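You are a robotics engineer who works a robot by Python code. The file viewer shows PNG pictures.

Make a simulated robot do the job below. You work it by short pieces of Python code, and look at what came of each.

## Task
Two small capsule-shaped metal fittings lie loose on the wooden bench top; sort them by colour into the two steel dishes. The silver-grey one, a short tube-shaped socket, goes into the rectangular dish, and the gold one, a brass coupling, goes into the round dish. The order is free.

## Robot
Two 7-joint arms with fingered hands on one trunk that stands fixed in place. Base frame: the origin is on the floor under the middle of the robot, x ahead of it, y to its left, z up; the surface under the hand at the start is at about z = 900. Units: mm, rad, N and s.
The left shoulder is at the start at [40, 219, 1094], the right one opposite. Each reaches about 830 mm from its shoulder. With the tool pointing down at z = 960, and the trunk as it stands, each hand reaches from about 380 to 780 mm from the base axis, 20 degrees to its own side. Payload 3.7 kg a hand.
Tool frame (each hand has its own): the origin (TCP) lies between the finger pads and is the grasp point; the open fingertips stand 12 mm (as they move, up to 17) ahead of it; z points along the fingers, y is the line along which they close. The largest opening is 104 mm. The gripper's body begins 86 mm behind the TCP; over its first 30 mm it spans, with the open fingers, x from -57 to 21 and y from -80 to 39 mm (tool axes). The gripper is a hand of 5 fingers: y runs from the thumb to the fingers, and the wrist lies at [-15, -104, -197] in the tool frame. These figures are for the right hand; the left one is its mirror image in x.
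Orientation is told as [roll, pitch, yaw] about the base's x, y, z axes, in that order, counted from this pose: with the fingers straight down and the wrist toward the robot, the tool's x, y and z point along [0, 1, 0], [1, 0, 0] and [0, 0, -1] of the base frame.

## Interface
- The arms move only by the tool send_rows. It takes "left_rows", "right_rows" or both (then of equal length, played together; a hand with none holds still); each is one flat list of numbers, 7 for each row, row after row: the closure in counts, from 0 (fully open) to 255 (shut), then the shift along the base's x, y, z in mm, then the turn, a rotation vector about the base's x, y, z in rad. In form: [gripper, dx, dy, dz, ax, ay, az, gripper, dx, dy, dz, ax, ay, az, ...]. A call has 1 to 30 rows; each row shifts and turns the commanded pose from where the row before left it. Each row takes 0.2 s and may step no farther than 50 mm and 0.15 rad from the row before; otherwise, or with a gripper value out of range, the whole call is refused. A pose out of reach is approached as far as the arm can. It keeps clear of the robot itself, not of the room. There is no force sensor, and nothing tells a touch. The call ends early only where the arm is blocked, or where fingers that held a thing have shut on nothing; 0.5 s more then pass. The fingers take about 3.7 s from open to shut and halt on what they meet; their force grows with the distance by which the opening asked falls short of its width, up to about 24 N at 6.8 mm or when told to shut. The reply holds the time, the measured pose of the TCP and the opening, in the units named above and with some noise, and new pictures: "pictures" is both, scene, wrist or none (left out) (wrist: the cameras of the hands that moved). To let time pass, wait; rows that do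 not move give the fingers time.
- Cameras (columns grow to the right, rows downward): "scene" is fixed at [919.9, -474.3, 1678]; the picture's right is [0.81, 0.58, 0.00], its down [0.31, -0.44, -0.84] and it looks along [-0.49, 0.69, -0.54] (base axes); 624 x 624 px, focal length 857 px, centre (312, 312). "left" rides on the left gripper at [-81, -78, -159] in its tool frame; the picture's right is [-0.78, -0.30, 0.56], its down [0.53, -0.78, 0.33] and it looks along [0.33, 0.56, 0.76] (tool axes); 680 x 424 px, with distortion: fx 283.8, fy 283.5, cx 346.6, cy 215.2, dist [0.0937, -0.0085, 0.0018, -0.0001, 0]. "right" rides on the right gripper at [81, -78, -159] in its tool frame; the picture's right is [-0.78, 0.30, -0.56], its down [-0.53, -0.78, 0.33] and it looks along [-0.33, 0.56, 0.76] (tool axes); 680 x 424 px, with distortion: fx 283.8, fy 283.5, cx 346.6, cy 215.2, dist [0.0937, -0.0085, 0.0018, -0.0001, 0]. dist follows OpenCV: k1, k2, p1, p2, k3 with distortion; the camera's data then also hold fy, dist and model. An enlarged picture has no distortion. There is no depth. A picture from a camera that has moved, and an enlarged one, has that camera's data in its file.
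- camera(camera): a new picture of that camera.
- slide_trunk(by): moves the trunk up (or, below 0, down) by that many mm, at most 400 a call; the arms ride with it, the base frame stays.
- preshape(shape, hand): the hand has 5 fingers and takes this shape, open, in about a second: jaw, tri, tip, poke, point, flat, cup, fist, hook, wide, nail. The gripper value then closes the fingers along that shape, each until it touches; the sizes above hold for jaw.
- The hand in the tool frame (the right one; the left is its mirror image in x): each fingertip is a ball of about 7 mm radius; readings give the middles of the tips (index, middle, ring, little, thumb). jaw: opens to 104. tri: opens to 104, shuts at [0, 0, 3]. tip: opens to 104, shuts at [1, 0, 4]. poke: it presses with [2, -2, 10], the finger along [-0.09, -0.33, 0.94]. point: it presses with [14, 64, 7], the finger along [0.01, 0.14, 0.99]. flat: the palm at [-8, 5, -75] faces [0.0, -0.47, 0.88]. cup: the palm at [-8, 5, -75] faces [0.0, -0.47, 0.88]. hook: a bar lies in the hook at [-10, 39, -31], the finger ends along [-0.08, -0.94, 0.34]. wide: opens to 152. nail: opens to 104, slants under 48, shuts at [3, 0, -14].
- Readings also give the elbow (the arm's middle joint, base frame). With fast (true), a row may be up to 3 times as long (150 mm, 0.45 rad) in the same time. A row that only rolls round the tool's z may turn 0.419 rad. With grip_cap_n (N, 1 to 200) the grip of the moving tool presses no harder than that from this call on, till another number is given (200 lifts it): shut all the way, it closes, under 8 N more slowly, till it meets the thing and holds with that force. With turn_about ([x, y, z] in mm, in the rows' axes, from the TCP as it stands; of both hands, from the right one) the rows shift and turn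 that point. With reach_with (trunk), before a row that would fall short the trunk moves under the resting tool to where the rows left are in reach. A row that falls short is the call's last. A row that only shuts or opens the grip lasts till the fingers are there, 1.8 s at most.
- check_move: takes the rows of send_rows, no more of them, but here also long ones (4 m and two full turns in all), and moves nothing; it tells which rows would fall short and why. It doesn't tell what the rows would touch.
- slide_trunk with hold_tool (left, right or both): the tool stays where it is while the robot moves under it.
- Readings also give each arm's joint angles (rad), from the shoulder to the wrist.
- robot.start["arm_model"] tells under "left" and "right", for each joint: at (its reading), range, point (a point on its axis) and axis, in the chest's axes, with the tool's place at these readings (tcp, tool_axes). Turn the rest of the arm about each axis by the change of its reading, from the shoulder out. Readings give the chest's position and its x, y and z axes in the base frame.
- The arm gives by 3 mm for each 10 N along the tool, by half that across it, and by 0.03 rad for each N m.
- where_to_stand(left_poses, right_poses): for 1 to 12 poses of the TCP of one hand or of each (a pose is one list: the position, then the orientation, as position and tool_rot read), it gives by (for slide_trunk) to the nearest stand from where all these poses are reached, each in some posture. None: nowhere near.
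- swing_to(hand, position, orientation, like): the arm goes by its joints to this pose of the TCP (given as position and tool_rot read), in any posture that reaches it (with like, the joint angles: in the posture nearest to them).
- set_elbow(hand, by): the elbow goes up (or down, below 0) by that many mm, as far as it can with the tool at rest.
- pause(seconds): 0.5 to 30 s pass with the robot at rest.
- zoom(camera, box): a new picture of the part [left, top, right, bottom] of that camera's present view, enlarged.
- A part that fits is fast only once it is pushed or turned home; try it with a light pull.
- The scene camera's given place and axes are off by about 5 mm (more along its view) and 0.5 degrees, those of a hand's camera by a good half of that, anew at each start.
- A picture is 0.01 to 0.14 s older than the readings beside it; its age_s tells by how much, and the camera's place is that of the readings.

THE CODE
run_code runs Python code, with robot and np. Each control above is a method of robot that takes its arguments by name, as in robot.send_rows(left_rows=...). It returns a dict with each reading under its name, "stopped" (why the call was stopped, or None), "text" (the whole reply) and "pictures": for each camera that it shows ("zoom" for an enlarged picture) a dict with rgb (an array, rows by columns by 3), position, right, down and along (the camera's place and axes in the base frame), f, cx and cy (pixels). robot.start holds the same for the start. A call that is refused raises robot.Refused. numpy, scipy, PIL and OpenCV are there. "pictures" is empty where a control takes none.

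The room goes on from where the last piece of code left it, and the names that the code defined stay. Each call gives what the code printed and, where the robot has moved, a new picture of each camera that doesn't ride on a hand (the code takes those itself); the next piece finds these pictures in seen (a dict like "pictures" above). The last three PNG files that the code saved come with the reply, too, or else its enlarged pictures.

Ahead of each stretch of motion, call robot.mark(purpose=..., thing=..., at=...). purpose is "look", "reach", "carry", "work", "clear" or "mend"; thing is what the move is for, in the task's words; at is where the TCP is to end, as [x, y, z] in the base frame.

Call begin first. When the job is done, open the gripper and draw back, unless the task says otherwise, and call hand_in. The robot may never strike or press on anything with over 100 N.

Request:
begin()

```text
The code runs in /workdir/runs/start0.
time_s: 0.0
left_position: [384.4, 426.5, 1198.8]
left_tool_rot: [-0.001, 0.0, 0.0]
left_width: 103.6
left_shape: jaw
left_fingertips: [[-6.4, 58.1, 2.6], [10.0, 58.3, 4.0], [27.3, 60.1, -0.5], [43.3, 56.5, -18.3], [0.4, -58.9, 1.9]]
left_joint angles: [0.098, 1.995, 0.553, 1.642, 1.927, -1.51, 0.286]
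left_elbow: [43.9, 506.8, 1234.2]
right_position: [358.9, 38.7, 1152.7]
right_tool_rot: [-0.003, -0.001, -0.001]
right_width: 103.7
right_shape: jaw
right_fingertips: [[5.8, 57.5, 2.6], [-11.4, 58.9, 3.3], [-28.3, 59.3, 0.4], [-42.8, 56.7, -18.8], [-0.3, -58.5, 2.3]]
right_joint angles: [2.429, 0.23, -1.552, 1.798, -1.353, 1.59, -1.569]
right_elbow: [244.0, -272.7, 1330.0]
trunk travel left (down, up): [-331.0, 141.0]
chest position: [1.5, 1.8, 1092.6]
chest axes: [[1.0, -0.0002, -0.0005], [0.0002, 1.0, -0.002], [0.0005, 0.002, 1.0]]
at 0 s; pictures: scene
```

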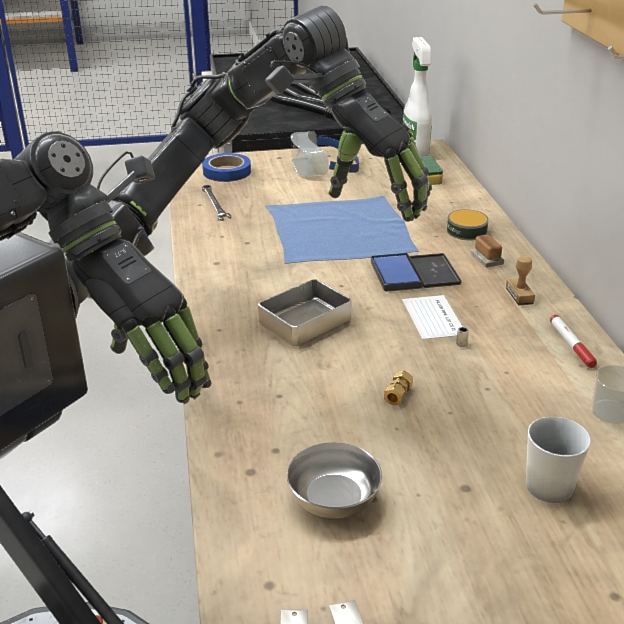

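```python
from PIL import Image
print(robot.start.keys())
print(robot.start['arm_model'])
p=robot.start['pictures']['scene']
print({k:v for k,v in p.items() if k!='rgb'})
z1=robot.zoom(camera='scene',box=[410,285,514,389])
z2=robot.zoom(camera='scene',box=[346,335,450,439])
z3=robot.zoom(camera='scene',box=[230,250,510,530])
for i,z in enumerate([z1,z2,z3]):
    q=z['pictures']['zoom']; Image.fromarray(q['rgb']).save(f'z{i}.png'); print({k:v for k,v in q.items() if k!='rgb'}, q['rgb'].shape)
```

```text
dict_keys(['stopped', 'text', 'time_s', 'left_position', 'left_tool_rot', 'left_width', 'left_shape', 'left_fingertips', 'left_joint angles', 'left_elbow', 'right_position', 'right_tool_rot', 'right_width', 'right_shape', 'right_fingertips', 'right_joint angles', 'right_elbow', 'trunk travel left (down, up)', 'chest position', 'chest axes', 'pictures', 'arm_model'])
{'left': {'at': [0.09704, 1.99509, 0.55327, 1.64323, 1.92597, -1.51023, 0.28588], 'range': [[-1.15192, 2.96706], [-0.40143, 2.56563], [-2.56563, 2.56563], [0.03491, 2.51327], [-2.86234, 2.86234], [-2.00713, 2.00713], [-3.00197, 3.00197]], 'point': [[39.5, 148.4, 0.9], [39.5, 216.9, 1.0], [35.6, 303.6, 40.2], [42.7, 501.4, 142.8], [118.1, 492.8, 201.3], [277.6, 436.5, 306.3], [310.7, 436.6, 262.4]], 'axis': [[0.0, -1.0, -0.002], [0.9952, -0.0002, 0.0974], [0.0401, -0.9105, -0.4116], [0.5985, 0.3517, -0.7198], [-0.8009, 0.2828, -0.5278], [-0.2249, -0.959, -0.1725], [-0.6023, -0.0023, 0.7983]], 'slides': [False, False, False, False, False, False, False], 'tcp': [382.2, 422.0, 109.1], 'tool_axes': [[-0.0002, 1.0, 0.0027], [1.0, 0.0002, 0.0006], [0.0006, 0.0027, -1.0]]}, 'right': {'at': [2.43002, 0.23003, -1.55107, 1.79786, -1.3528, 1.58965, -1.5687], 'range': [[-1.15192, 2.96706], [-0.40143, 2.56563], [-2.56563,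 2.56563], [0.03491, 2.51327], [-2.86234, 2.86234], [-2.00713, 2.00713], [-3.00197, 3.00197]], 'point': [[39.5, -152.8, 0.3], [39.5, -221.3, 0.2], [99.9, -243.2, 70.3], [243.7, -274.7, 237.8], [255.5, -181.1, 254.6], [253.0, 18.0, 257.9], [286.1, 18.1, 214.0]], 'axis': [[0.0, -1.0, -0.002], [0.7577, 0.0013, -0.6526], [0.6354, -0.2295, 0.7373], [-0.7605, -0.0206, 0.649], [-0.0127, 0.9998, 0.0168], [-0.7983, 0.0, -0.6023], [0.6023, 0.0023, -0.7983]], 'slides': [False, False, False, False, False, False, False], 'tcp': [357.5, 33.6, 60.8], 'tool_axes': [[0.0003, 1.0, 0.0031], [1.0, -0.0003, 0.0006], [0.0006, 0.0031, -1.0]]}}
{'position': array([ 919.9, -474.3, 1678. ]), 'right': array([0.8148, 0.5797, 0.    ]), 'down': array([ 0.3106, -0.4365, -0.8444]), 'along': array([-0.4895,  0.688 , -0.5358]), 'f': 857.2, 'cx': 312.0, 'cy': 312.0, 'age_s': 0.135}
{'position': array([ 919.9, -474.3, 1678. ]), 'right': array([0.8148, 0.5797, 0.    ]), 'down': array([ 0.3106, -0.4365, -0.8444]), 'along': array([-0.4895,  0.688 , -0.5358]), 'f': 5143.3, 'cx': -588.0, 'cy': 162.0, 'age_s': 0.135} (624, 624, 3)
{'position': array([ 919.9, -474.3, 1678. ]), 'right': array([0.8148, 0.5797, 0.    ]), 'down': array([ 0.3106, -0.4365, -0.8444]), 'along': array([-0.4895,  0.688 , -0.5358]), 'f': 5143.3, 'cx': -204.0, 'cy': -138.0, 'age_s': 0.135} (624, 624, 3)
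{'position': array([ 919.9, -474.3, 1678. ]), 'right': array([0.8148, 0.5797, 0.    ]), 'down': array([ 0.3106, -0.4365, -0.8444]), 'along': array([-0.4895,  0.688 , -0.5358]), 'f': 1910.4, 'cx': 182.7, 'cy': 138.2, 'age_s': 0.135} (624, 624, 3)
at 0 s; pictures: z0.png, z1.png, z2.png
```

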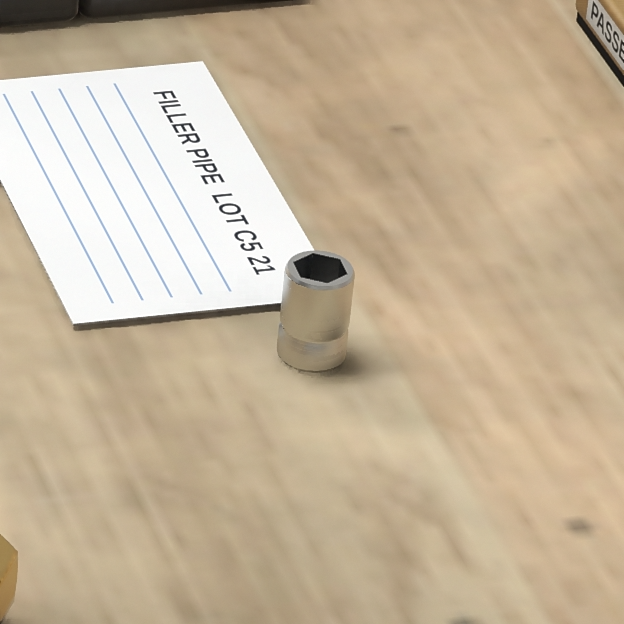

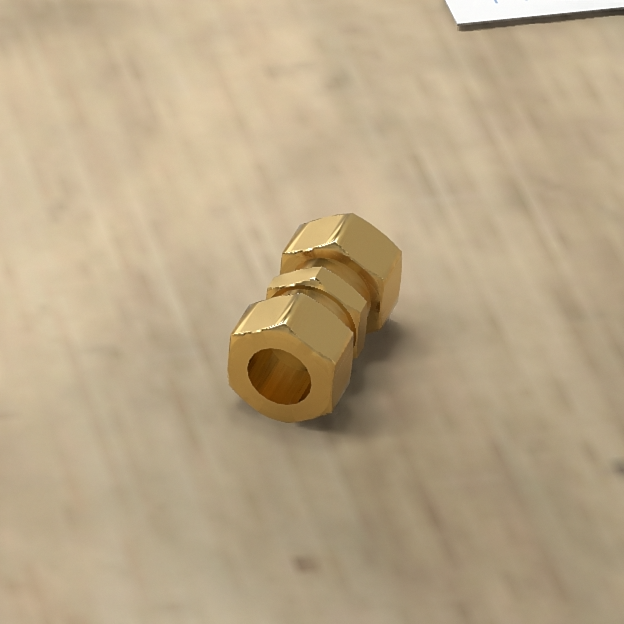

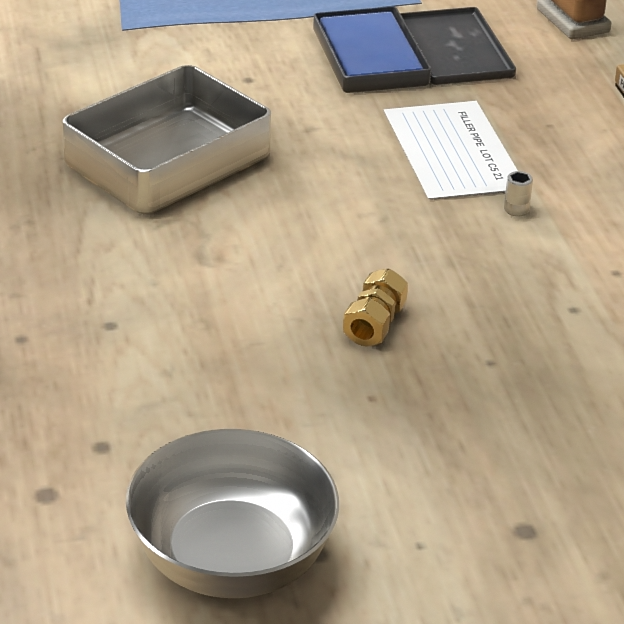

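```python
import cv2
def ray(p,u,v):
    if p.get('dist') is not None:
        K=np.array([[p['f'],0,p['cx']],[0,p.get('fy',p['f']),p['cy']],[0,0,1.]])
        x,y=cv2.undistortPoints(np.array([[[u,v]]],float),K,np.array(p['dist'],float))[0,0]
    else:
        x,y=(u-p['cx'])/p['f'],(v-p['cy'])/p['f']
    d=np.array(p['right'])*x+np.array(p['down'])*y+np.array(p['along'])
    return np.array(p['position'],float),d/np.linalg.norm(d)
def onz(p,u,v,z):
    o,d=ray(p,u,v); return o+d*(z-o[2])/d[2]
def proj(p,X):
    r=np.array(X,float)-p['position']; c=np.array([r@p['right'],r@p['down'],r@p['along']])
    if p.get('dist') is not None:
        K=np.array([[p['f'],0,p['cx']],[0,p.get('fy',p['f']),p['cy']],[0,0,1.]])
        return cv2.projectPoints(c[None],np.zeros(3),np.zeros(3),K,np.array(p['dist'],float))[0].ravel()
    return np.array([p['cx']+p['f']*c[0]/c[2],p['cy']+p['f']*c[1]/c[2]])
def tri(rays):
    A=np.zeros((3,3));b=np.zeros(3)
    for o,d in rays:
        M=np.eye(3)-np.outer(d,d);A+=M;b+=M@o
    X=np.linalg.solve(A,b)
    return X,[float(np.linalg.norm(np.cross(X-o,d))) for o,d in rays]
np.set_printoptions(precision=2,suppress=True)
Z1,Z2,Z3=[z['pictures']['zoom'] for z in (z1,z2,z3)]
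print('socket base',onz(Z1,312,355,900),'top',onz(Z1,319,268,925))
print('coup',onz(Z2,279,376,912),onz(Z2,350,255,912))
for uv in [(63,121),(188,66),(272,110),(141,172)]: print(onz(Z3,*uv,935))
print('bottom',onz(Z3,143,213,900))
print('bowl',onz(Z3,232,538,901),onz(Z3,232,500,940),onz(Z3,127,500,940),onz(Z3,339,503,940))
L0=robot.camera(camera='left')['pictures']['left'];R0=robot.camera(camera='right')['pictures']['right']
Image.fromarray(L0['rgb']).save('l.png');Image.fromarray(R0['rgb']).save('r.png')
print({k:v for k,v in R0.items() if k!='rgb'})
```

```text
socket base [460.26 585.53 900.  ] top [457.9  589.09 925.  ]
coup [448.16 388.82 912.  ] [437.57 440.69 912.  ]
[155.59 447.92 935.  ]
[184.14 566.88 935.  ]
[272.5 550.1 935. ]
[242.94 426.39 935.  ]
bottom [243.91 426.79 900.  ]
bowl [479.91 192.67 901.  ] [485.35 183.69 940.  ] [437.85 149.9  940.  ] [535.01 216.09 940.  ]
{'position': array([ 280.6,  120.1, 1311.2]), 'right': array([ 0.3 , -0.78,  0.56]), 'down': array([-0.78, -0.53, -0.33]), 'along': array([ 0.55, -0.33, -0.76]), 'f': 283.8, 'cx': 346.6, 'cy': 215.2, 'fy': 283.5, 'dist': array([ 0.09, -0.01,  0.  , -0.  ,  0.  ]), 'model': 'radial', 'age_s': 0.116}
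at 0 s; pictures: l.png, r.png
```

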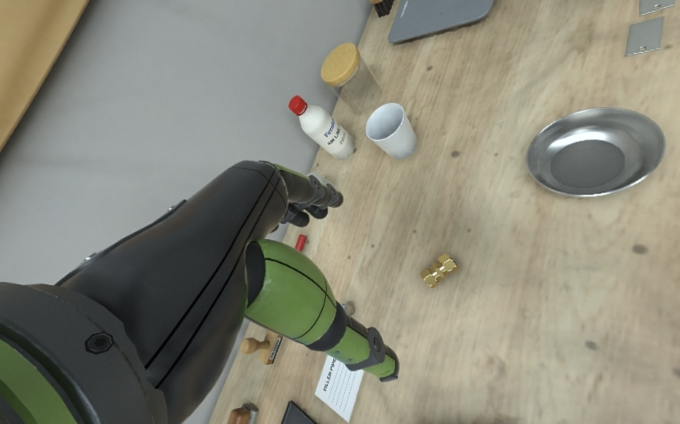

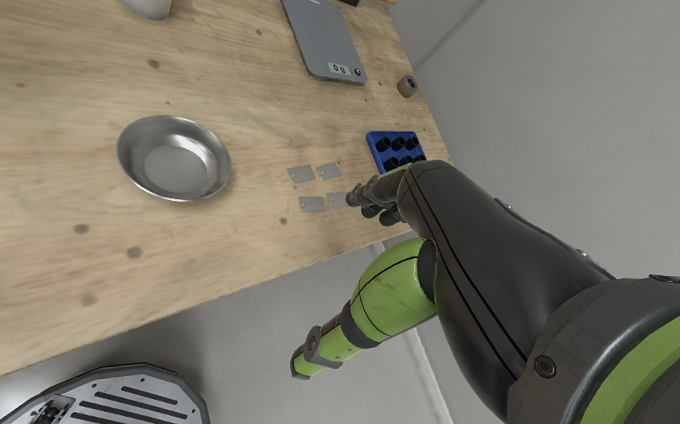

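```python
LZ1=robot.zoom(camera='left',box=[400,232,480,312])['pictures']['zoom']
LZ2=robot.zoom(camera='left',box=[290,280,430,420])['pictures']['zoom']
LZ3=robot.zoom(camera='left',box=[420,90,680,370])['pictures']['zoom']
for i,q in enumerate([LZ1,LZ2,LZ3]):
    Image.fromarray(q['rgb']).save(f'z{i}.png'); print({k:v for k,v in q.items() if k!='rgb'}, q['rgb'].shape)
```

```text
{'position': array([ 304.7,  346.7, 1360.2]), 'right': array([-0.29, -0.78, -0.56]), 'down': array([-0.78,  0.53, -0.33]), 'along': array([ 0.56,  0.33, -0.76]), 'f': 1520.2, 'cx': -151.2, 'cy': -87.8, 'age_s': 0.109} (423, 680, 3)
{'position': array([ 304.7,  346.7, 1360.2]), 'right': array([-0.29, -0.78, -0.56]), 'down': array([-0.78,  0.53, -0.33]), 'along': array([ 0.56,  0.33, -0.76]), 'f': 910.7, 'cx': 297.7, 'cy': -205.2, 'age_s': 0.109} (423, 680, 3)
{'position': array([ 304.7,  346.7, 1360.2]), 'right': array([-0.29, -0.78, -0.56]), 'down': array([-0.78,  0.53, -0.33]), 'along': array([ 0.56,  0.33, -0.76]), 'f': 440.6, 'cx': 161.6, 'cy': 190.6, 'age_s': 0.109} (423, 680, 3)
at 0 s; pictures: z0.png, z1.png, z2.png
```

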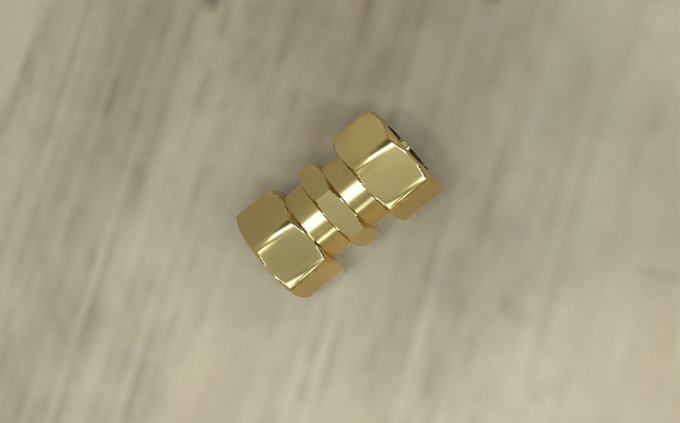

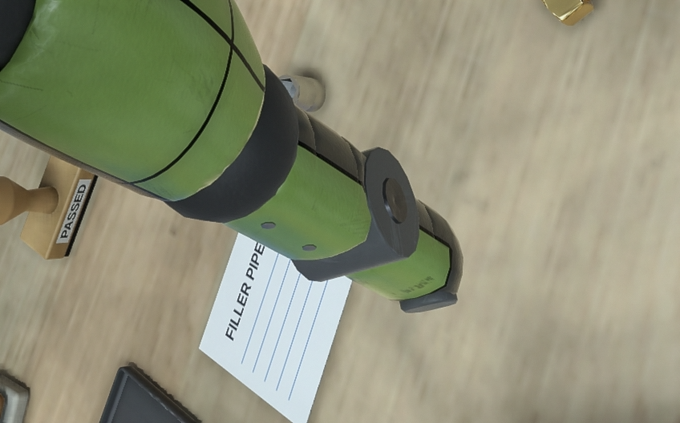

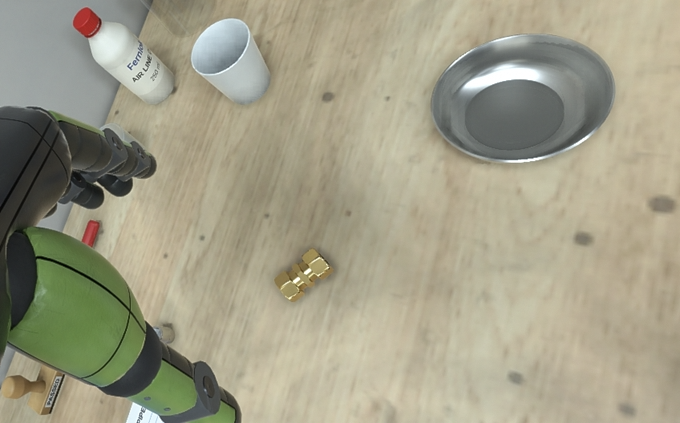

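```python
for a,b in [((46,495),(661,204)),((102,447),(583,238)),((110,326),(515,378)),((21,339),(627,410)),((526,532),(327,96)),((371,398),(348,213)),((232,540),(515,114))]:
    print(tri([ray(Z3,*a),ray(LZ3,*b)]))
print('card',tri([ray(Z1,203,62),ray(LZ2,199,348)]))
print('coup end',tri([ray(Z2,279,376),ray(LZ1,408,149)]))
print('coup mid',tri([ray(Z2,317,313),ray(LZ1,338,205)]))
print('socket',tri([ray(Z1,312,355),ray(LZ2,311,94)]))
for a,b,c in [((46,495),(661,204),(134,252)),((102,447),(583,238),(81,229)),((526,532),(327,96),(153,64)),((232,540),(515,114),(174,169))]:
    print(tri([ray(Z3,*a),ray(LZ3,*b),ray(R0,*c)]),tri([ray(LZ3,*b),ray(R0,*c)]))
```

```text
(array([368.04, 167.38, 892.4 ]), [3.3622922110460376, 3.3622922110460696])
(array([368.97, 220.62, 892.2 ]), [3.320728687740357, 3.3207286877402633])
(array([297.81, 322.57, 888.54]), [3.6160016088978546, 3.616001608897852])
(array([258.01, 276.17, 888.81]), [2.6773799181068694, 2.6773799181068316])
(array([615.43, 305.44, 895.99]), [5.942262653915639, 5.942262653915655])
(array([480.45, 357.76, 893.59]), [5.5058675332856675, 5.505867533285854])
(array([483.47, 192.49, 902.04]), [2.880277341726208, 2.880277341726246])
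card (array([360.7 , 723.47, 892.59]), [6.452010989241883, 6.452010989242069])
coup end (array([446.5 , 401.67, 905.12]), [5.109438658375507, 5.1094386583754385])
coup mid (array([441.56, 427.45, 906.08]), [4.847264585606668, 4.847264585606961])
socket (array([457.33, 605.06, 892.48]), [6.737765332453047, 6.737765332452859])
(array([367.36, 170.  , 892.61]), [4.728023307890163, 3.30466840257138, 3.9647809567735774]) (array([367.56, 172.79, 900.18]), [2.058837255159672, 2.0588372551596454])
(array([368.01, 223.01, 892.48]), [4.379408112923352, 3.5387456842721, 3.7566307550406193]) (array([368.22, 224.86, 899.12]), [2.4109026340479747, 2.4109026340478765])
(array([613.96, 307.82, 894.85]), [6.206917527892001, 6.526835481219577, 3.622575315402796]) (array([615.42, 310.09, 896.59]), [4.235179158282904, 4.2351791582830245])
(array([481.62, 196.38, 901.51]), [4.56439764302597, 4.464936281013651, 5.66301910798335]) (array([477.59, 199.07, 913.72]), [3.394194038484711, 3.3941940384846645])
at 0 s; pictures: none, as the robot has not moved
```

```python
ZH1=robot.zoom(camera='scene',box=[320,110,440,230])['pictures']['zoom']
ZH2=robot.zoom(camera='scene',box=[100,295,220,415])['pictures']['zoom']
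from scipy.spatial.transform import Rotation as Rot
R00=np.array([[0,1,0],[1,0,0],[0,0,-1.]]).T
def Rtool(rpy): return Rot.from_euler('xyz',rpy).as_matrix()@R00
def tips(r,h='left'): return np.array(r[h+'_position'])+np.array(r[h+'_fingertips'])@Rtool(r[h+'_tool_rot']).T
def draw(p,pts,name,rad=None):
    im=np.ascontiguousarray(p['rgb']).copy()
    for X in pts:
        u=proj(p,X); r=3 if rad is None else int(rad*p['f']/((np.array(X)-p['position'])@p['along']))
        cv2.circle(im,(int(round(u[0])),int(round(u[1]))),r,(255,0,0),1)
    Image.fromarray(im).save(name)
draw(ZH1,tips(robot.start),'a.png',7);draw(ZH2,tips(robot.start,'right'),'b.png',7)
print(robot.where_to_stand(left_poses=[[443,425,912,0,0,0.2],[483,195,920,0,0,0.0],[458,600,915,0,0,0.8],[214,505,918,0,0,1.3],[214,505,1000,0,0,1.3]])['text'])
def rv(a): return [0,0,a]
rows=[100,59,0,-200,0,0,.2, 100,0,0,-86,0,0,0, 100,0,0,80,0,0,0, 100,40,-230,0,0,0,-.1, 100,0,0,-75,0,0,0, 100,0,0,75,0,0,0, 100,-25,405,0,0,0,.7, 100,0,0,-78,0,0,0, 100,0,0,78,0,0,0, 100,-244,-95,0,0,0,.5, 100,0,0,-75,0,0,0,100,0,0,150,0,0,0]
print(robot.check_move(left_rows=rows)['text'])
```

```text
by: 0.0
every row is in reach
left fingertips at the last pose, as now bent (base frame): [[234.0, 560.0, 1067.0], [218.0, 565.0, 1066.0], [202.0, 571.0, 1070.0], [187.0, 572.0, 1089.0], [197.0, 449.0, 1068.0]]
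at 0 s; pictures: scene, a.png, b.png
```

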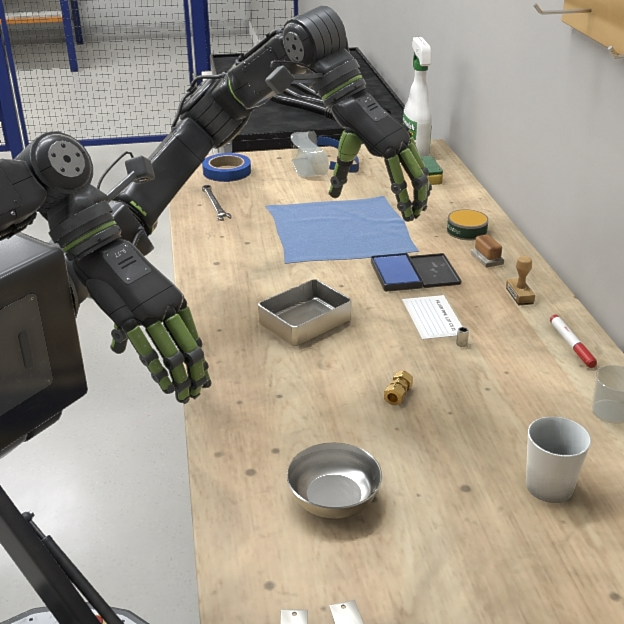

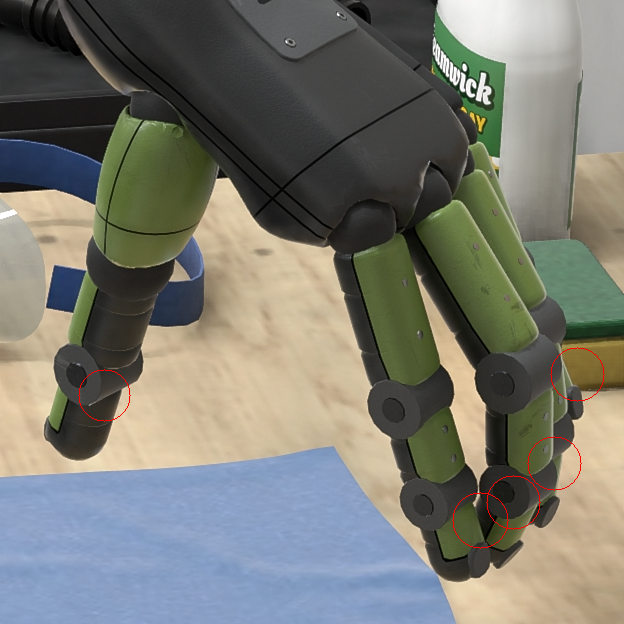

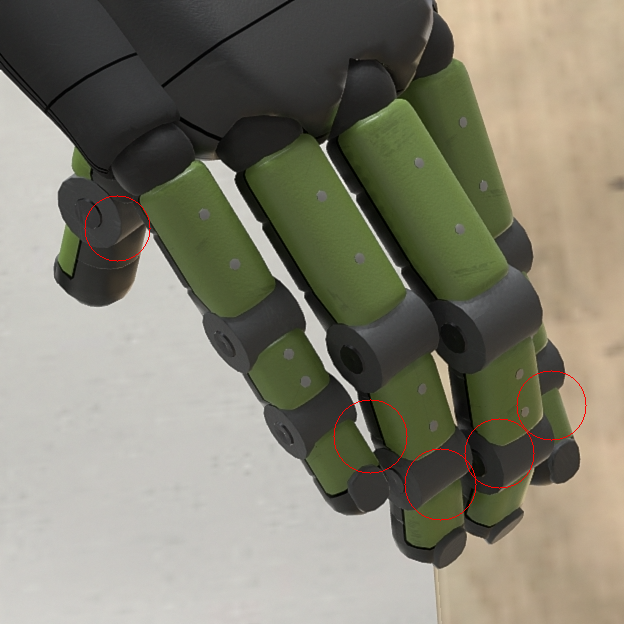

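```python
LZ4=robot.zoom(camera='left',box=[270,165,370,240])['pictures']['zoom']
draw(LZ4,tips(robot.start),'a.png',7);draw(LZ2,tips(robot.start),'b.png',7)
RZ=robot.zoom(camera='right',box=[0,40,360,320])['pictures']['zoom']
Image.fromarray(RZ['rgb']).save('c.png')
```

```text
at 0 s; pictures: a.png, b.png, c.png
```

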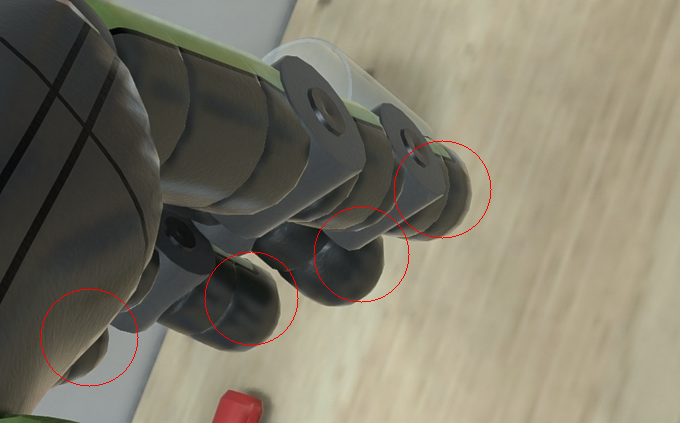

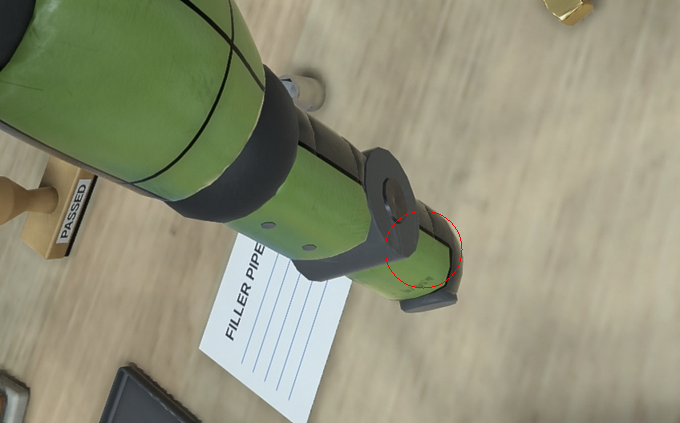

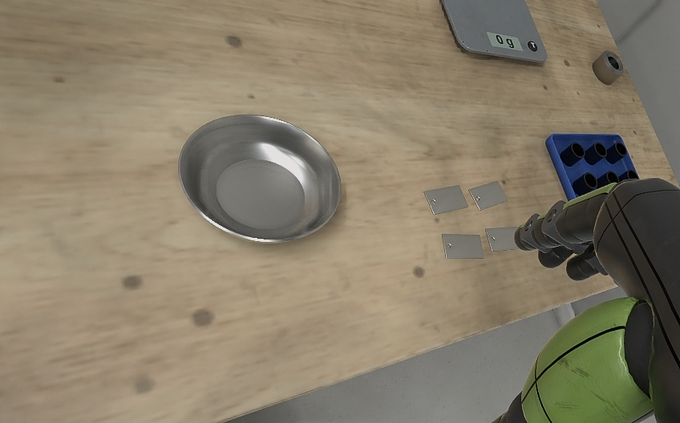

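```python
from scipy.optimize import least_squares
def corr(p,e):
    B=np.array([p['right'],p['down'],p['along']],float).T
    U,_,Vt=np.linalg.svd(B);B=U@Vt
    q=dict(p);q['position']=np.array(p['position'],float)+B@e[:3]
    B2=B@Rot.from_rotvec(e[3:]).as_matrix();q['right'],q['down'],q['along']=B2.T
    return q
CI={'s':0,'l':1,'r':2}
plane=[[('s',Z3,46,495),('l',LZ3,661,204),('r',RZ,203,317)],
[('s',Z3,102,447),('l',LZ3,583,238),('r',RZ,132,282)],
[('s',Z3,110,326),('l',LZ3,515,378)],[('s',Z3,21,339),('l',LZ3,627,410)],
[('s',Z3,526,532),('l',LZ3,327,96),('r',RZ,233,41)],
[('s',Z3,371,398),('l',LZ3,348,213),('r',RZ,60,79)][:2],
[('s',Z3,419,546),('l',LZ3,387,98),('r',RZ,251,96)],
[('s',Z3,573,310),('l',LZ3,202,238)],
[('s',Z1,203,62),('l',LZ2,199,348)]]
TL=tips(robot.start);TR=tips(robot.start,'right')
known=[('s',ZH1,79,431,TL[4],1.5),('s',ZH1,455,555,TL[0],1.5),('s',ZH2,98,272,TR[4],2),('s',ZH2,425,528,TR[2],2),
('l',LZ4,424,192,TL[0],1),('l',LZ4,337,260,TL[1],1),('l',LZ4,236,305,TL[2],1),('l',LZ2,418,252,TL[4],1.2)]
def solve():
    P0=[onz(o[0][1],o[0][2],o[0][3],897)[:2] for o in plane]
    def f(x):
        E=x[:18].reshape(3,6);z=x[18];P=x[19:].reshape(-1,2);r=[]
        r+=list(E[0]/[5,5,8,.009,.009,.009])+list(E[1]/[3,3,4,.005,.005,.005])+list(E[2]/[3,3,4,.005,.005,.005])+[(z-900)/8]
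        for obs,xy in zip(plane,P):
            for c,p,u,v in obs:
                o,d=ray(corr(p,E[CI[c]]),u,v);r+=list(np.cross(np.r_[xy,z]-o,d)/1.0)
        for c,p,u,v,X,s in known:
            o,d=ray(corr(p,E[CI[c]]),u,v);r+=list(np.cross(X-o,d)/s)
        return np.array(r)
    s=least_squares(f,np.r_[np.zeros(18),898,np.ravel(P0)],x_scale='jac')
    C=np.linalg.inv(s.jac.T@s.jac)
    print('cost',s.cost,'maxres',abs(s.fun).max(),'z',s.x[18],'+-',C[18,18]**.5);E=s.x[:18].reshape(3,6);print(E*[1,1,1,1e3,1e3,1e3])
    return E,s.x[18]
E,ZT=solve()
cs=lambda p:corr(p,E[0]);cl=lambda p:corr(p,E[1]);cr=lambda p:corr(p,E[2])
def report():
    print('coup end',tri([ray(cs(Z2),279,376),ray(cl(LZ1),408,149)]))
    print('coup mid',tri([ray(cs(Z2),317,315),ray(cl(LZ1),338,205)]))
    print('nuts',onz(cl(LZ1),387,165,ZT+14),onz(cl(LZ1),289,244,ZT+14))
    print('width',np.linalg.norm(onz(cl(LZ1),369,110,ZT+14)-onz(cl(LZ1),443,190,ZT+14)))
    print('socket',tri([ray(cs(Z1),312,355),ray(cl(LZ2),311,94)]),onz(cs(Z1),312,354,ZT),[onz(cs(Z1),319,268,ZT+h) for h in (25,28)])
    print('bowl',tri([ray(cs(Z3),232,540),ray(cl(LZ3),515,114),ray(cr(RZ),260,193)]))
    print('bottom',onz(cs(Z3),143,213,ZT))
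    for uv in [(63,121),(188,66),(272,110),(141,172)]: print(onz(cs(Z3),*uv,ZT+36))
report()
```

```text
cost 5.2202511996539 maxres 1.001164480500332 z 900.9561322728199 +- 1.8182441459574845
[[ 1.21 -4.39 -1.9   4.08  3.79  2.66]
 [ 1.8  -0.98  0.87 -2.16  2.7   5.01]
 [ 2.23 -0.38 -1.94  0.48  2.61  3.91]]
coup end (array([446.23, 402.55, 913.63]), [0.31384891442228985, 0.3138489144223285])
coup mid (array([441.63, 428.  , 914.18]), [0.6226447106685898, 0.6226447106685578])
nuts [444.38 409.56 914.96] [437.63 445.47 914.96]
width 31.027436366850477
socket (array([458.37, 604.38, 900.15]), [0.18631588770281954, 0.18631588770294655]) [458.59 603.45 900.96] [array([456.32, 606.95, 925.96]), array([458.16, 602.67, 928.96])]
bowl (array([481.12, 197.28, 908.89]), [1.1771957691904436, 1.8711379641055215, 1.2907755243831802])
bottom [239.33 443.6  900.96]
[150.56 464.86 936.96]
[179.66 585.38 936.96]
[269.15 567.61 936.96]
[238.99 442.33 936.96]
at 0 s; pictures: none, as the robot has not moved
```

```python
def show(r):
    for k in ['time_s','stopped','left_position','left_tool_rot','left_width','left_fingertips','left_joint angles','left_elbow']: print(k,r.get(k))
    print(tips(r))
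cmd=dict(p=np.array(robot.start['left_position'],float),yaw=0.,g=0.)
def plan(way,yaw=None,g=None,n=None,step=32):
    P=np.vstack([cmd['p']]+[np.array(w,float) for w in way])
    s=np.r_[0,np.cumsum(np.linalg.norm(np.diff(P,axis=0),axis=1))]
    yaw=cmd['yaw'] if yaw is None else yaw; g=cmd['g'] if g is None else g
    if n is None: n=max(2,int(np.ceil(s[-1]/step)),int(np.ceil(abs(yaw-cmd['yaw'])/0.1)))
    t=np.linspace(0,1,n+1);t=0.3*t+0.7*(3*t**2-2*t**3)
    Q=np.c_[[np.interp(t*s[-1],s,P[:,i]) for i in range(3)]].T
    rows=[]
    for i in range(n): rows+=[float(round(cmd['g']+(g-cmd['g'])*t[i+1])),*map(float,Q[i+1]-Q[i]),0.,0.,float((yaw-cmd['yaw'])*(t[i+1]-t[i]))]
    return rows,dict(p=P[-1],yaw=yaw,g=g)
def go(way,**k):
    rows,new=plan(way,**k);r=robot.send_rows(left_rows=rows);cmd.update(new);show(r);return r
robot.mark(purpose='reach',thing='gold brass coupling',at=[441,428,915])
r=robot.preshape(shape='tri',hand='left');show(r)
r=go([[441.3,427.7,975]],yaw=0.186,g=115)
rA=r
LA=robot.camera(camera='left')['pictures']['left']
u=proj(cl(LA),[441,428,935]);print(u)
LAz=robot.zoom(camera='left',box=[int(u[0]-100),int(u[1]-80),int(u[0]+100),int(u[1]+80)])['pictures']['zoom']
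Image.fromarray(LA['rgb']).save('a.png')
draw(cl(LAz),list(tips(r))+[[441.3,427.7,914],[446.2,402.5,914],[436.5,453,914]],'b.png',2)
```

```text
time_s 0.9
stopped None
left_position [384.5, 426.5, 1198.6]
left_tool_rot [-0.001, 0.0, 0.0]
left_width 102.2
left_fingertips [[-8.2, 57.8, 2.4], [10.4, 59.1, 4.2], [24.9, -8.1, -50.1], [36.0, -8.7, -54.6], [0.4, -58.9, 1.9]]
left_joint angles [0.096, 1.995, 0.553, 1.642, 1.927, -1.51, 0.286]
left_elbow [41.7, 506.1, 1232.7]
[[ 442.3   418.3  1196.21]
 [ 443.6   436.9  1194.39]
 [ 376.4   451.45 1248.68]
 [ 375.8   462.55 1253.16]
 [ 325.6   426.9  1196.7 ]]
time_s 3.1
stopped None
left_position [441.0, 427.9, 976.2]
left_tool_rot [0.001, 0.002, 0.185]
left_width 53.2
left_fingertips [[-8.5, 33.6, 4.0], [8.6, 33.8, 3.6], [25.3, -7.0, -56.3], [37.7, -7.8, -61.9], [0.4, -32.2, 3.8]]
left_joint angles [-0.094, 1.737, 0.251, 1.988, 1.379, -1.138, 0.712]
left_elbow [65.9, 529.4, 1150.8]
[[ 475.58  425.73  972.12]
 [ 472.63  442.57  972.54]
 [ 429.59  451.45 1032.54]
 [ 426.53  463.48 1038.15]
 [ 409.27  422.37  972.46]]
[376.2  275.71]
at 3 s; pictures: scene, a.png, b.png
```

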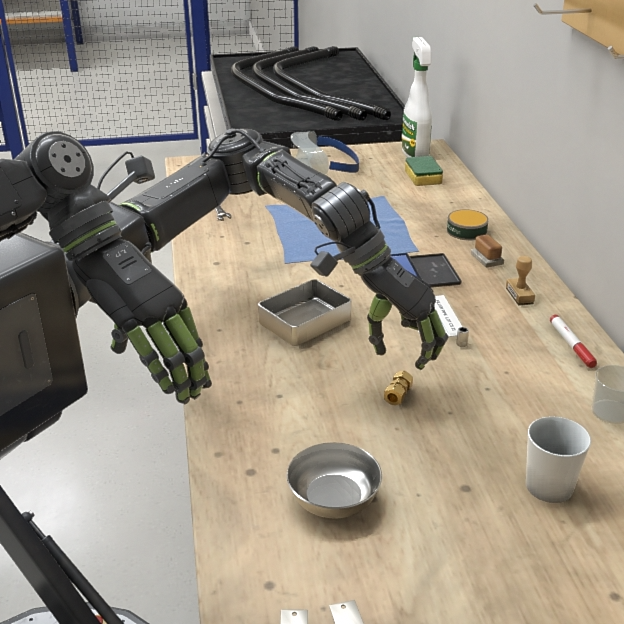

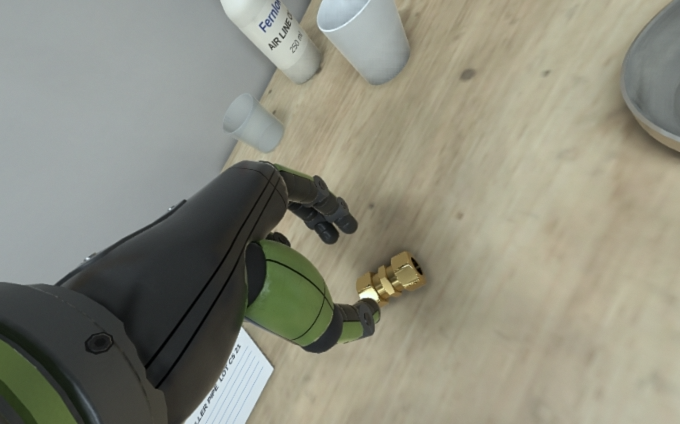

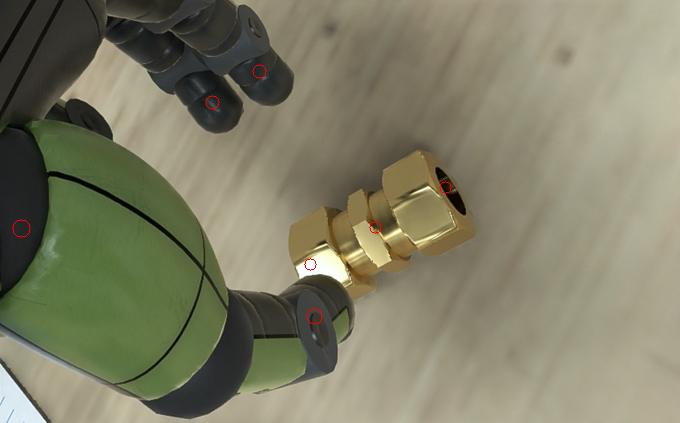

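```python
plane[5].append(('l',LAz,563,56));plane[4].append(('l',LA,467,74));plane[7].append(('l',LAz,329,31))
plane.append([('s',Z1,73,325),('l',LA,274,369)])
E,ZT=solve();report()
print(tri([ray(cs(Z2),279,376),ray(cl(LZ1),408,149),ray(cl(LAz),452,190)]))
def fitcircle(obs,x0):
    def f(x): return [np.linalg.norm(onz(p,u,v,x[2])[:2]-x[:2])-x[3] for p,u,v in obs]
    s=least_squares(f,x0);return s.x,abs(s.fun).max()
rim=[(cs(Z3),*q) for q in [(126,503),(339,505),(232,429),(236,575)]]+[(cl(LZ3),*q) for q in [(431,106),(615,88),(535,34),(510,162)]]+[(cr(RZ),*q) for q in [(178,168),(341,185),(250,114),(268,242)]]
bot=[(cs(Z3),*q) for q in [(172,541),(293,543),(232,501)]]+[(cl(LZ3),*q) for q in [(465,117),(564,111),(519,80),(511,149)]]+[(cr(RZ),*q) for q in [(216,189),(305,198),(255,159),(264,229)]]
print(fitcircle(rim,[481,197,940,58]),fitcircle(bot,[481,197,905,35]))
```

```text
cost 1508.7922368576765 maxres 33.67806164981204 z 907.1924591651797 +- 1.5401488291176022
[[ 15.71  -2.91   6.17   2.97 -13.65  26.28]
 [-10.18   3.06   2.63  21.08  52.07  -8.5 ]
 [  9.9    5.04  -2.23  -2.37  10.95   3.29]]
coup end (array([444.5 , 387.09, 917.75]), [1.270742929092977, 1.2707429290929546])
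coup mid (array([440.01, 412.19, 918.02]), [1.097127514179672, 1.0971275141795465])
nuts [443.3  394.98 921.19] [436.76 430.21 921.19]
width 30.521670421682746
socket (array([457.14, 581.11, 903.91]), [1.5990738448113977, 1.5990738448114503]) [458.5  575.01 907.19] [array([457.27, 577.95, 932.19]), array([459.17, 573.77, 935.19])]
bowl (array([478.32, 182.63, 917.57]), [2.0103198588475393, 2.9053516048327293, 2.496020243305965])
bottom [238.24 427.74 907.19]
[150.46 450.49 943.19]
[181.7  565.49 943.19]
[271.2  545.83 943.19]
[239.24 426.47 943.19]
(array([444.23, 391.86, 917.26]), [4.26975426334511, 4.142948138766972, 7.279314854759097])
(array([479.85, 182.6 , 948.38,  59.27]), np.float64(2.7018386602690256)) (array([480.14, 181.82, 915.86,  34.42]), np.float64(1.8855265373548633))
at 3 s; pictures: none, as the robot has not moved
```

```python
extra=[(5,plane[5].pop()),(4,plane[4].pop()),(7,plane[7].pop())];card=plane.pop()
E,ZT=solve()
def loc(o): return onz(corr(o[1],E[CI[o[0]]]),o[2],o[3],ZT)
for i,o in extra:
    print(i,loc(plane[i][1]),loc(o))
    if np.linalg.norm(loc(plane[i][1])-loc(o))<6: plane[i].append(o)
print(loc(card[0]),loc(card[1]))
if np.linalg.norm(loc(card[0])-loc(card[1]))<7: plane.append(card)
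E,ZT=solve();report()
print(tri([ray(cs(Z2),279,376),ray(cl(LZ1),408,149),ray(cl(LAz),452,190)]))
rim=[(cs(Z3),*q) for q in [(126,503),(339,505),(232,429),(236,575)]]+[(cl(LZ3),*q) for q in [(431,106),(615,88),(535,34),(510,162)]]+[(cr(RZ),*q) for q in [(178,168),(341,185),(250,114),(268,242)]]
bot=[(cs(Z3),*q) for q in [(172,541),(293,543),(232,501)]]+[(cl(LZ3),*q) for q in [(465,117),(564,111),(519,80),(511,149)]]+[(cr(RZ),*q) for q in [(216,189),(305,198),(255,159),(264,229)]]
print(fitcircle(rim,[481,197,940,58]),fitcircle(bot,[481,197,905,35]))
```

```text
cost 5.2202511996539 maxres 1.001164480500332 z 900.9561322728199 +- 1.8182441459574845
[[ 1.21 -4.39 -1.9   4.08  3.79  2.66]
 [ 1.8  -0.98  0.87 -2.16  2.7   5.01]
 [ 2.23 -0.38 -1.94  0.48  2.61  3.91]]
5 [479.81 359.49 900.96] [477.24 358.94 900.96]
4 [613.91 307.68 900.96] [610.18 307.26 900.96]
7 [543.62 517.12 900.96] [521.42 433.61 900.96]
[399.11 578.67 900.96] [397.29 576.72 900.96]
cost 7.537577387232995 maxres 1.1984458589004903 z 899.8918731787427 +- 1.5919158666141267
[[ 2.2  -3.96 -2.67  4.14  2.32  3.94]
 [ 0.96 -1.68  1.02 -4.94  5.81  5.99]
 [ 2.09  0.39 -1.86 -0.32  2.43  3.05]]
coup end (array([445.43, 402.4 , 912.72]), [0.17825275792175413, 0.17825275792166878])
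coup mid (array([440.83, 427.88, 913.25]), [0.4720284882702977, 0.4720284882704866])
nuts [443.74 409.53 913.89] [436.98 445.52 913.89]
width 31.05306147882992
socket (array([457.5 , 604.41, 899.11]), [0.3863765327803981, 0.3863765327803637]) [457.66 603.23 899.89] [array([455.41, 606.79, 924.89]), array([457.26, 602.52, 927.89])]
bowl (array([480.34, 196.83, 908.03]), [1.1993820188916542, 1.8467066066882245, 1.2841239088745346])
bottom [237.84 443.71 899.89]
[148.8  465.21 935.89]
[178.05 585.72 935.89]
[267.8  567.8  935.89]
[237.51 442.55 935.89]
(array([445.34, 402.  , 912.63]), [0.5410139043541854, 0.2825139009962281, 0.762997836470169])
(array([481.39, 196.53, 939.78,  59.55]), np.float64(0.47050281319764053)) (array([481.99, 196.44, 906.36,  34.58]), np.float64(0.6215119394329705))
at 3 s; pictures: none, as the robot has not moved
```

```python
robot.mark(purpose='reach',thing='gold brass coupling',at=[440.6,427.6,915])
r=go([[440.6,427.6,915]],n=4)
r=robot.send_rows(left_rows=[255,0,0,0,0,0,0],grip_cap_n=14);cmd['g']=255;show(r)
def handzoom(name,box=[280,190,440,330]):
    q=robot.zoom(camera='left',box=box)['pictures']['zoom'];Image.fromarray(q['rgb']).save(name);return q
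def scenezoom(X,name,h=55):
    u=proj(cs(robot.start['pictures']['scene']),X);q=robot.zoom(camera='scene',box=[int(u[0]-h),int(u[1]-h),int(u[0]+h),int(u[1]+h)])['pictures']['zoom'];Image.fromarray(q['rgb']).save(name);return q
H1=handzoom('a.png');S1=scenezoom([441,428,925],'b.png')
```

```text
time_s 5.0
stopped None
left_position [440.2, 426.0, 917.2]
left_tool_rot [0.001, 0.002, 0.185]
left_width 56.8
left_fingertips [[-9.3, 36.9, 4.0], [8.3, 36.1, 4.5], [25.1, -7.0, -54.8], [37.7, -7.8, -61.9], [0.4, -35.7, 3.8]]
left_joint angles [-0.155, 1.656, 0.173, 2.026, 1.22, -1.056, 0.775]
left_elbow [66.9, 535.1, 1118.1]
[[478.17 423.65 913.12]
 [474.15 440.8  912.64]
 [428.82 449.35 972.04]
 [425.73 461.58 979.15]
 [405.03 419.83 913.47]]
time_s 7.1
stopped None
left_position [438.5, 426.9, 915.9]
left_tool_rot [0.001, 0.002, 0.185]
left_width 20.1
left_fingertips [[-8.0, 15.0, 3.9], [9.3, 16.2, 2.9], [24.7, -7.0, -59.0], [35.7, -8.5, -66.1], [-0.2, -17.7, 1.8]]
left_joint angles [-0.145, 1.642, 0.169, 2.032, 1.213, -1.068, 0.77]
left_elbow [61.7, 534.5, 1116.3]
[[454.71 421.8  911.96]
 [452.71 439.02 912.98]
 [427.2  449.85 974.94]
 [423.72 460.39 982.05]
 [421.13 423.45 914.14]]
at 7 s; pictures: scene, a.png, b.png
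```

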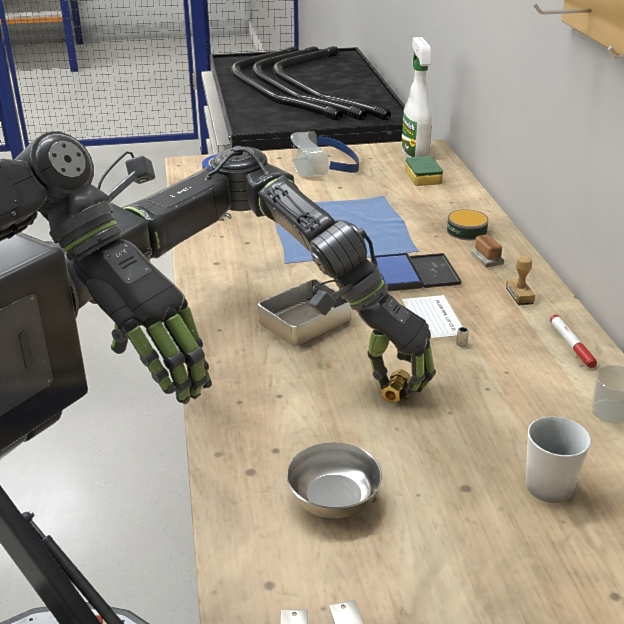

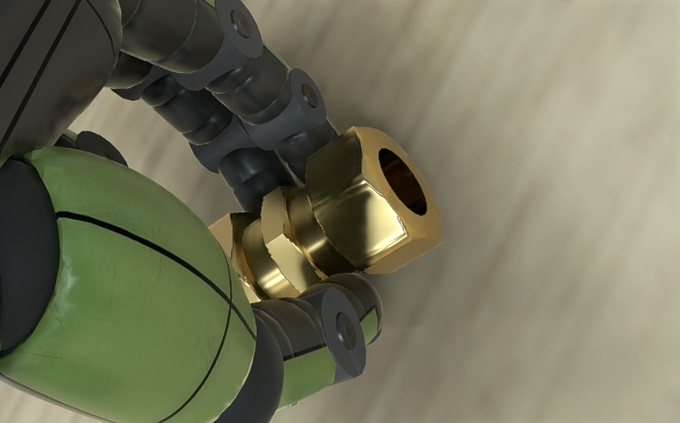

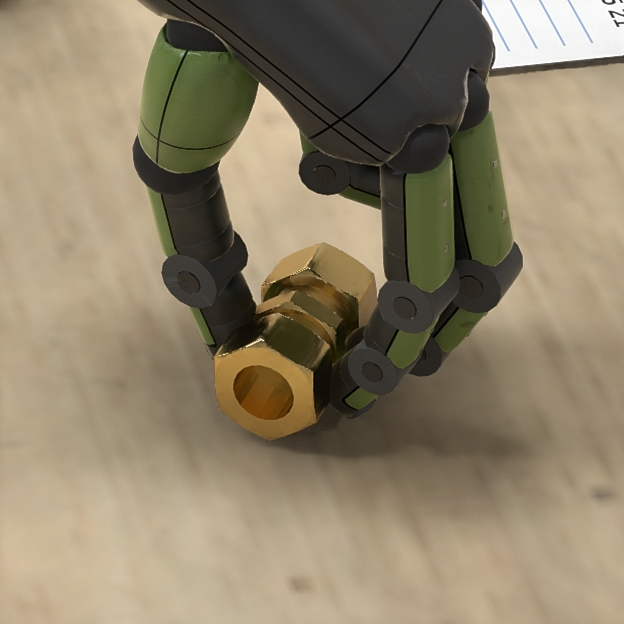

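```python
def arc(end,top,n=24,a=0.0):
    p0=cmd['p'];p3=np.array(end,float)
    t=np.linspace(0,1,n+1)[1:,None]
    p1=np.r_[p0[:2],top[0]];p2=np.r_[p3[:2],top[1]]
    return list((1-t)**3*p0+3*t*(1-t)**2*p1+3*t**2*(1-t)*p2+t**3*p3)
robot.mark(purpose='carry',thing='gold brass coupling',at=[482,196.5,923])
w=arc([482.5,196.5,962],[1000,1005]);print(np.array(w)[::2])
rows,_=plan(w,yaw=-0.1,n=13);print(robot.check_move(left_rows=rows)['text'])
r=go(w,yaw=-0.1,n=13)
H2=handzoom('a.png',[240,150,500,380]);S2=scenezoom([482,196,950],'b.png',75)
```

```text
[[440.81 426.43 925.21]
 [442.4  417.67 943.19]
 [445.3  401.69 958.  ]
 [449.21 380.09 969.75]
 [453.86 354.48 978.56]
 [458.94 326.46 984.54]
 [464.16 297.64 987.79]
 [469.24 269.62 988.44]
 [473.89 244.01 986.58]
 [477.8  222.41 982.34]
 [480.7  206.43 975.81]
 [482.29 197.67 967.12]]
every row is in reach
left fingertips at the last pose, as now bent (base frame): [[495.0, 186.0, 960.0], [498.0, 203.0, 961.0], [476.0, 221.0, 1023.0], [476.0, 232.0, 1029.0], [463.0, 197.0, 962.0]]
time_s 9.1
stopped stopped in row 8 (left hand): the held thing left the tool; the commanded pose is now the measured one
left_position [463.6, 292.9, 987.6]
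left_tool_rot [-0.003, 0.001, 0.013]
left_width 1.8
left_fingertips [[-7.6, 6.6, 4.1], [9.6, 6.7, 2.9], [25.1, -6.9, -56.4], [36.6, -7.9, -62.4], [0.3, -7.4, 1.6]]
left_joint angles [-0.426, 2.143, 0.494, 2.084, 1.487, -0.89, 0.983]
left_elbow [132.6, 480.1, 1249.2]
[[ 470.29  285.37  983.52]
 [ 470.17  302.58  984.66]
 [ 456.43  318.08 1043.93]
 [ 455.28  329.58 1049.9 ]
 [ 456.2   293.1   986.01]]
at 9 s; pictures: scene, a.png, b.png
```

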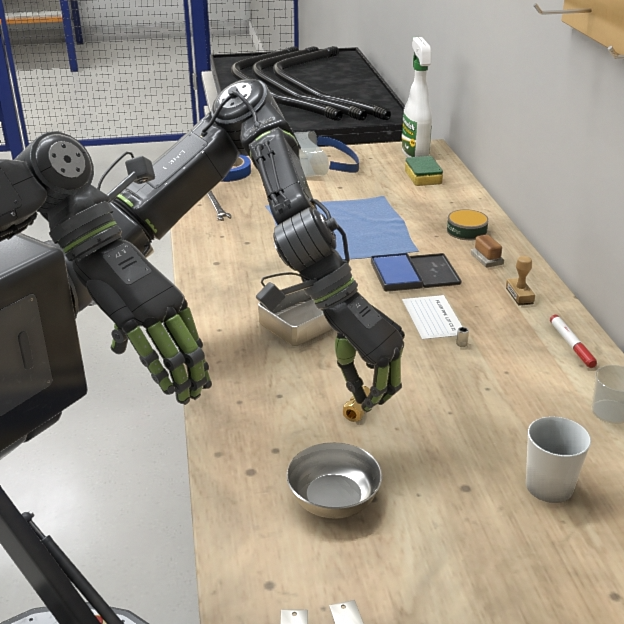

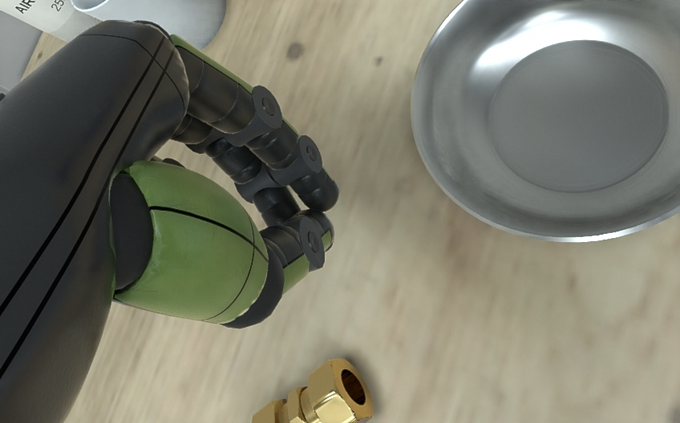

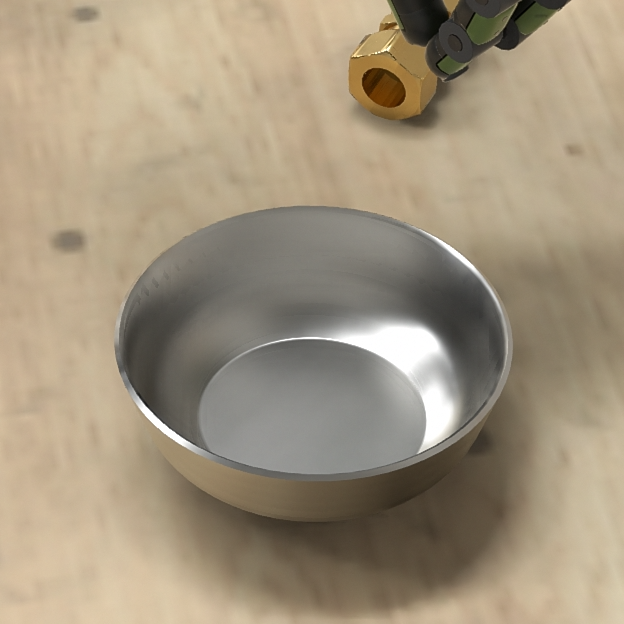

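```python
rB=r
cmd.update(p=np.array(r['left_position'],float),yaw=r['left_tool_rot'][2],g=255)
print('end face in grip',tri([ray(cs(S1),263,392),ray(cl(H1),403,181)]))
G=np.array([[454.71,421.8,911.96],[452.71,439.02,912.98],[421.13,423.45,914.14]])
draw(cs(S1),G,'c.png',7)
H3=handzoom('a.png',[290,324,430,424]);S3=scenezoom([430,350,920],'b.png',52)
```

```text
end face in grip (array([442.36, 401.1 , 916.79]), [0.21119424070603873, 0.2111942407059331])
at 9 s; pictures: c.png, a.png, b.png
```

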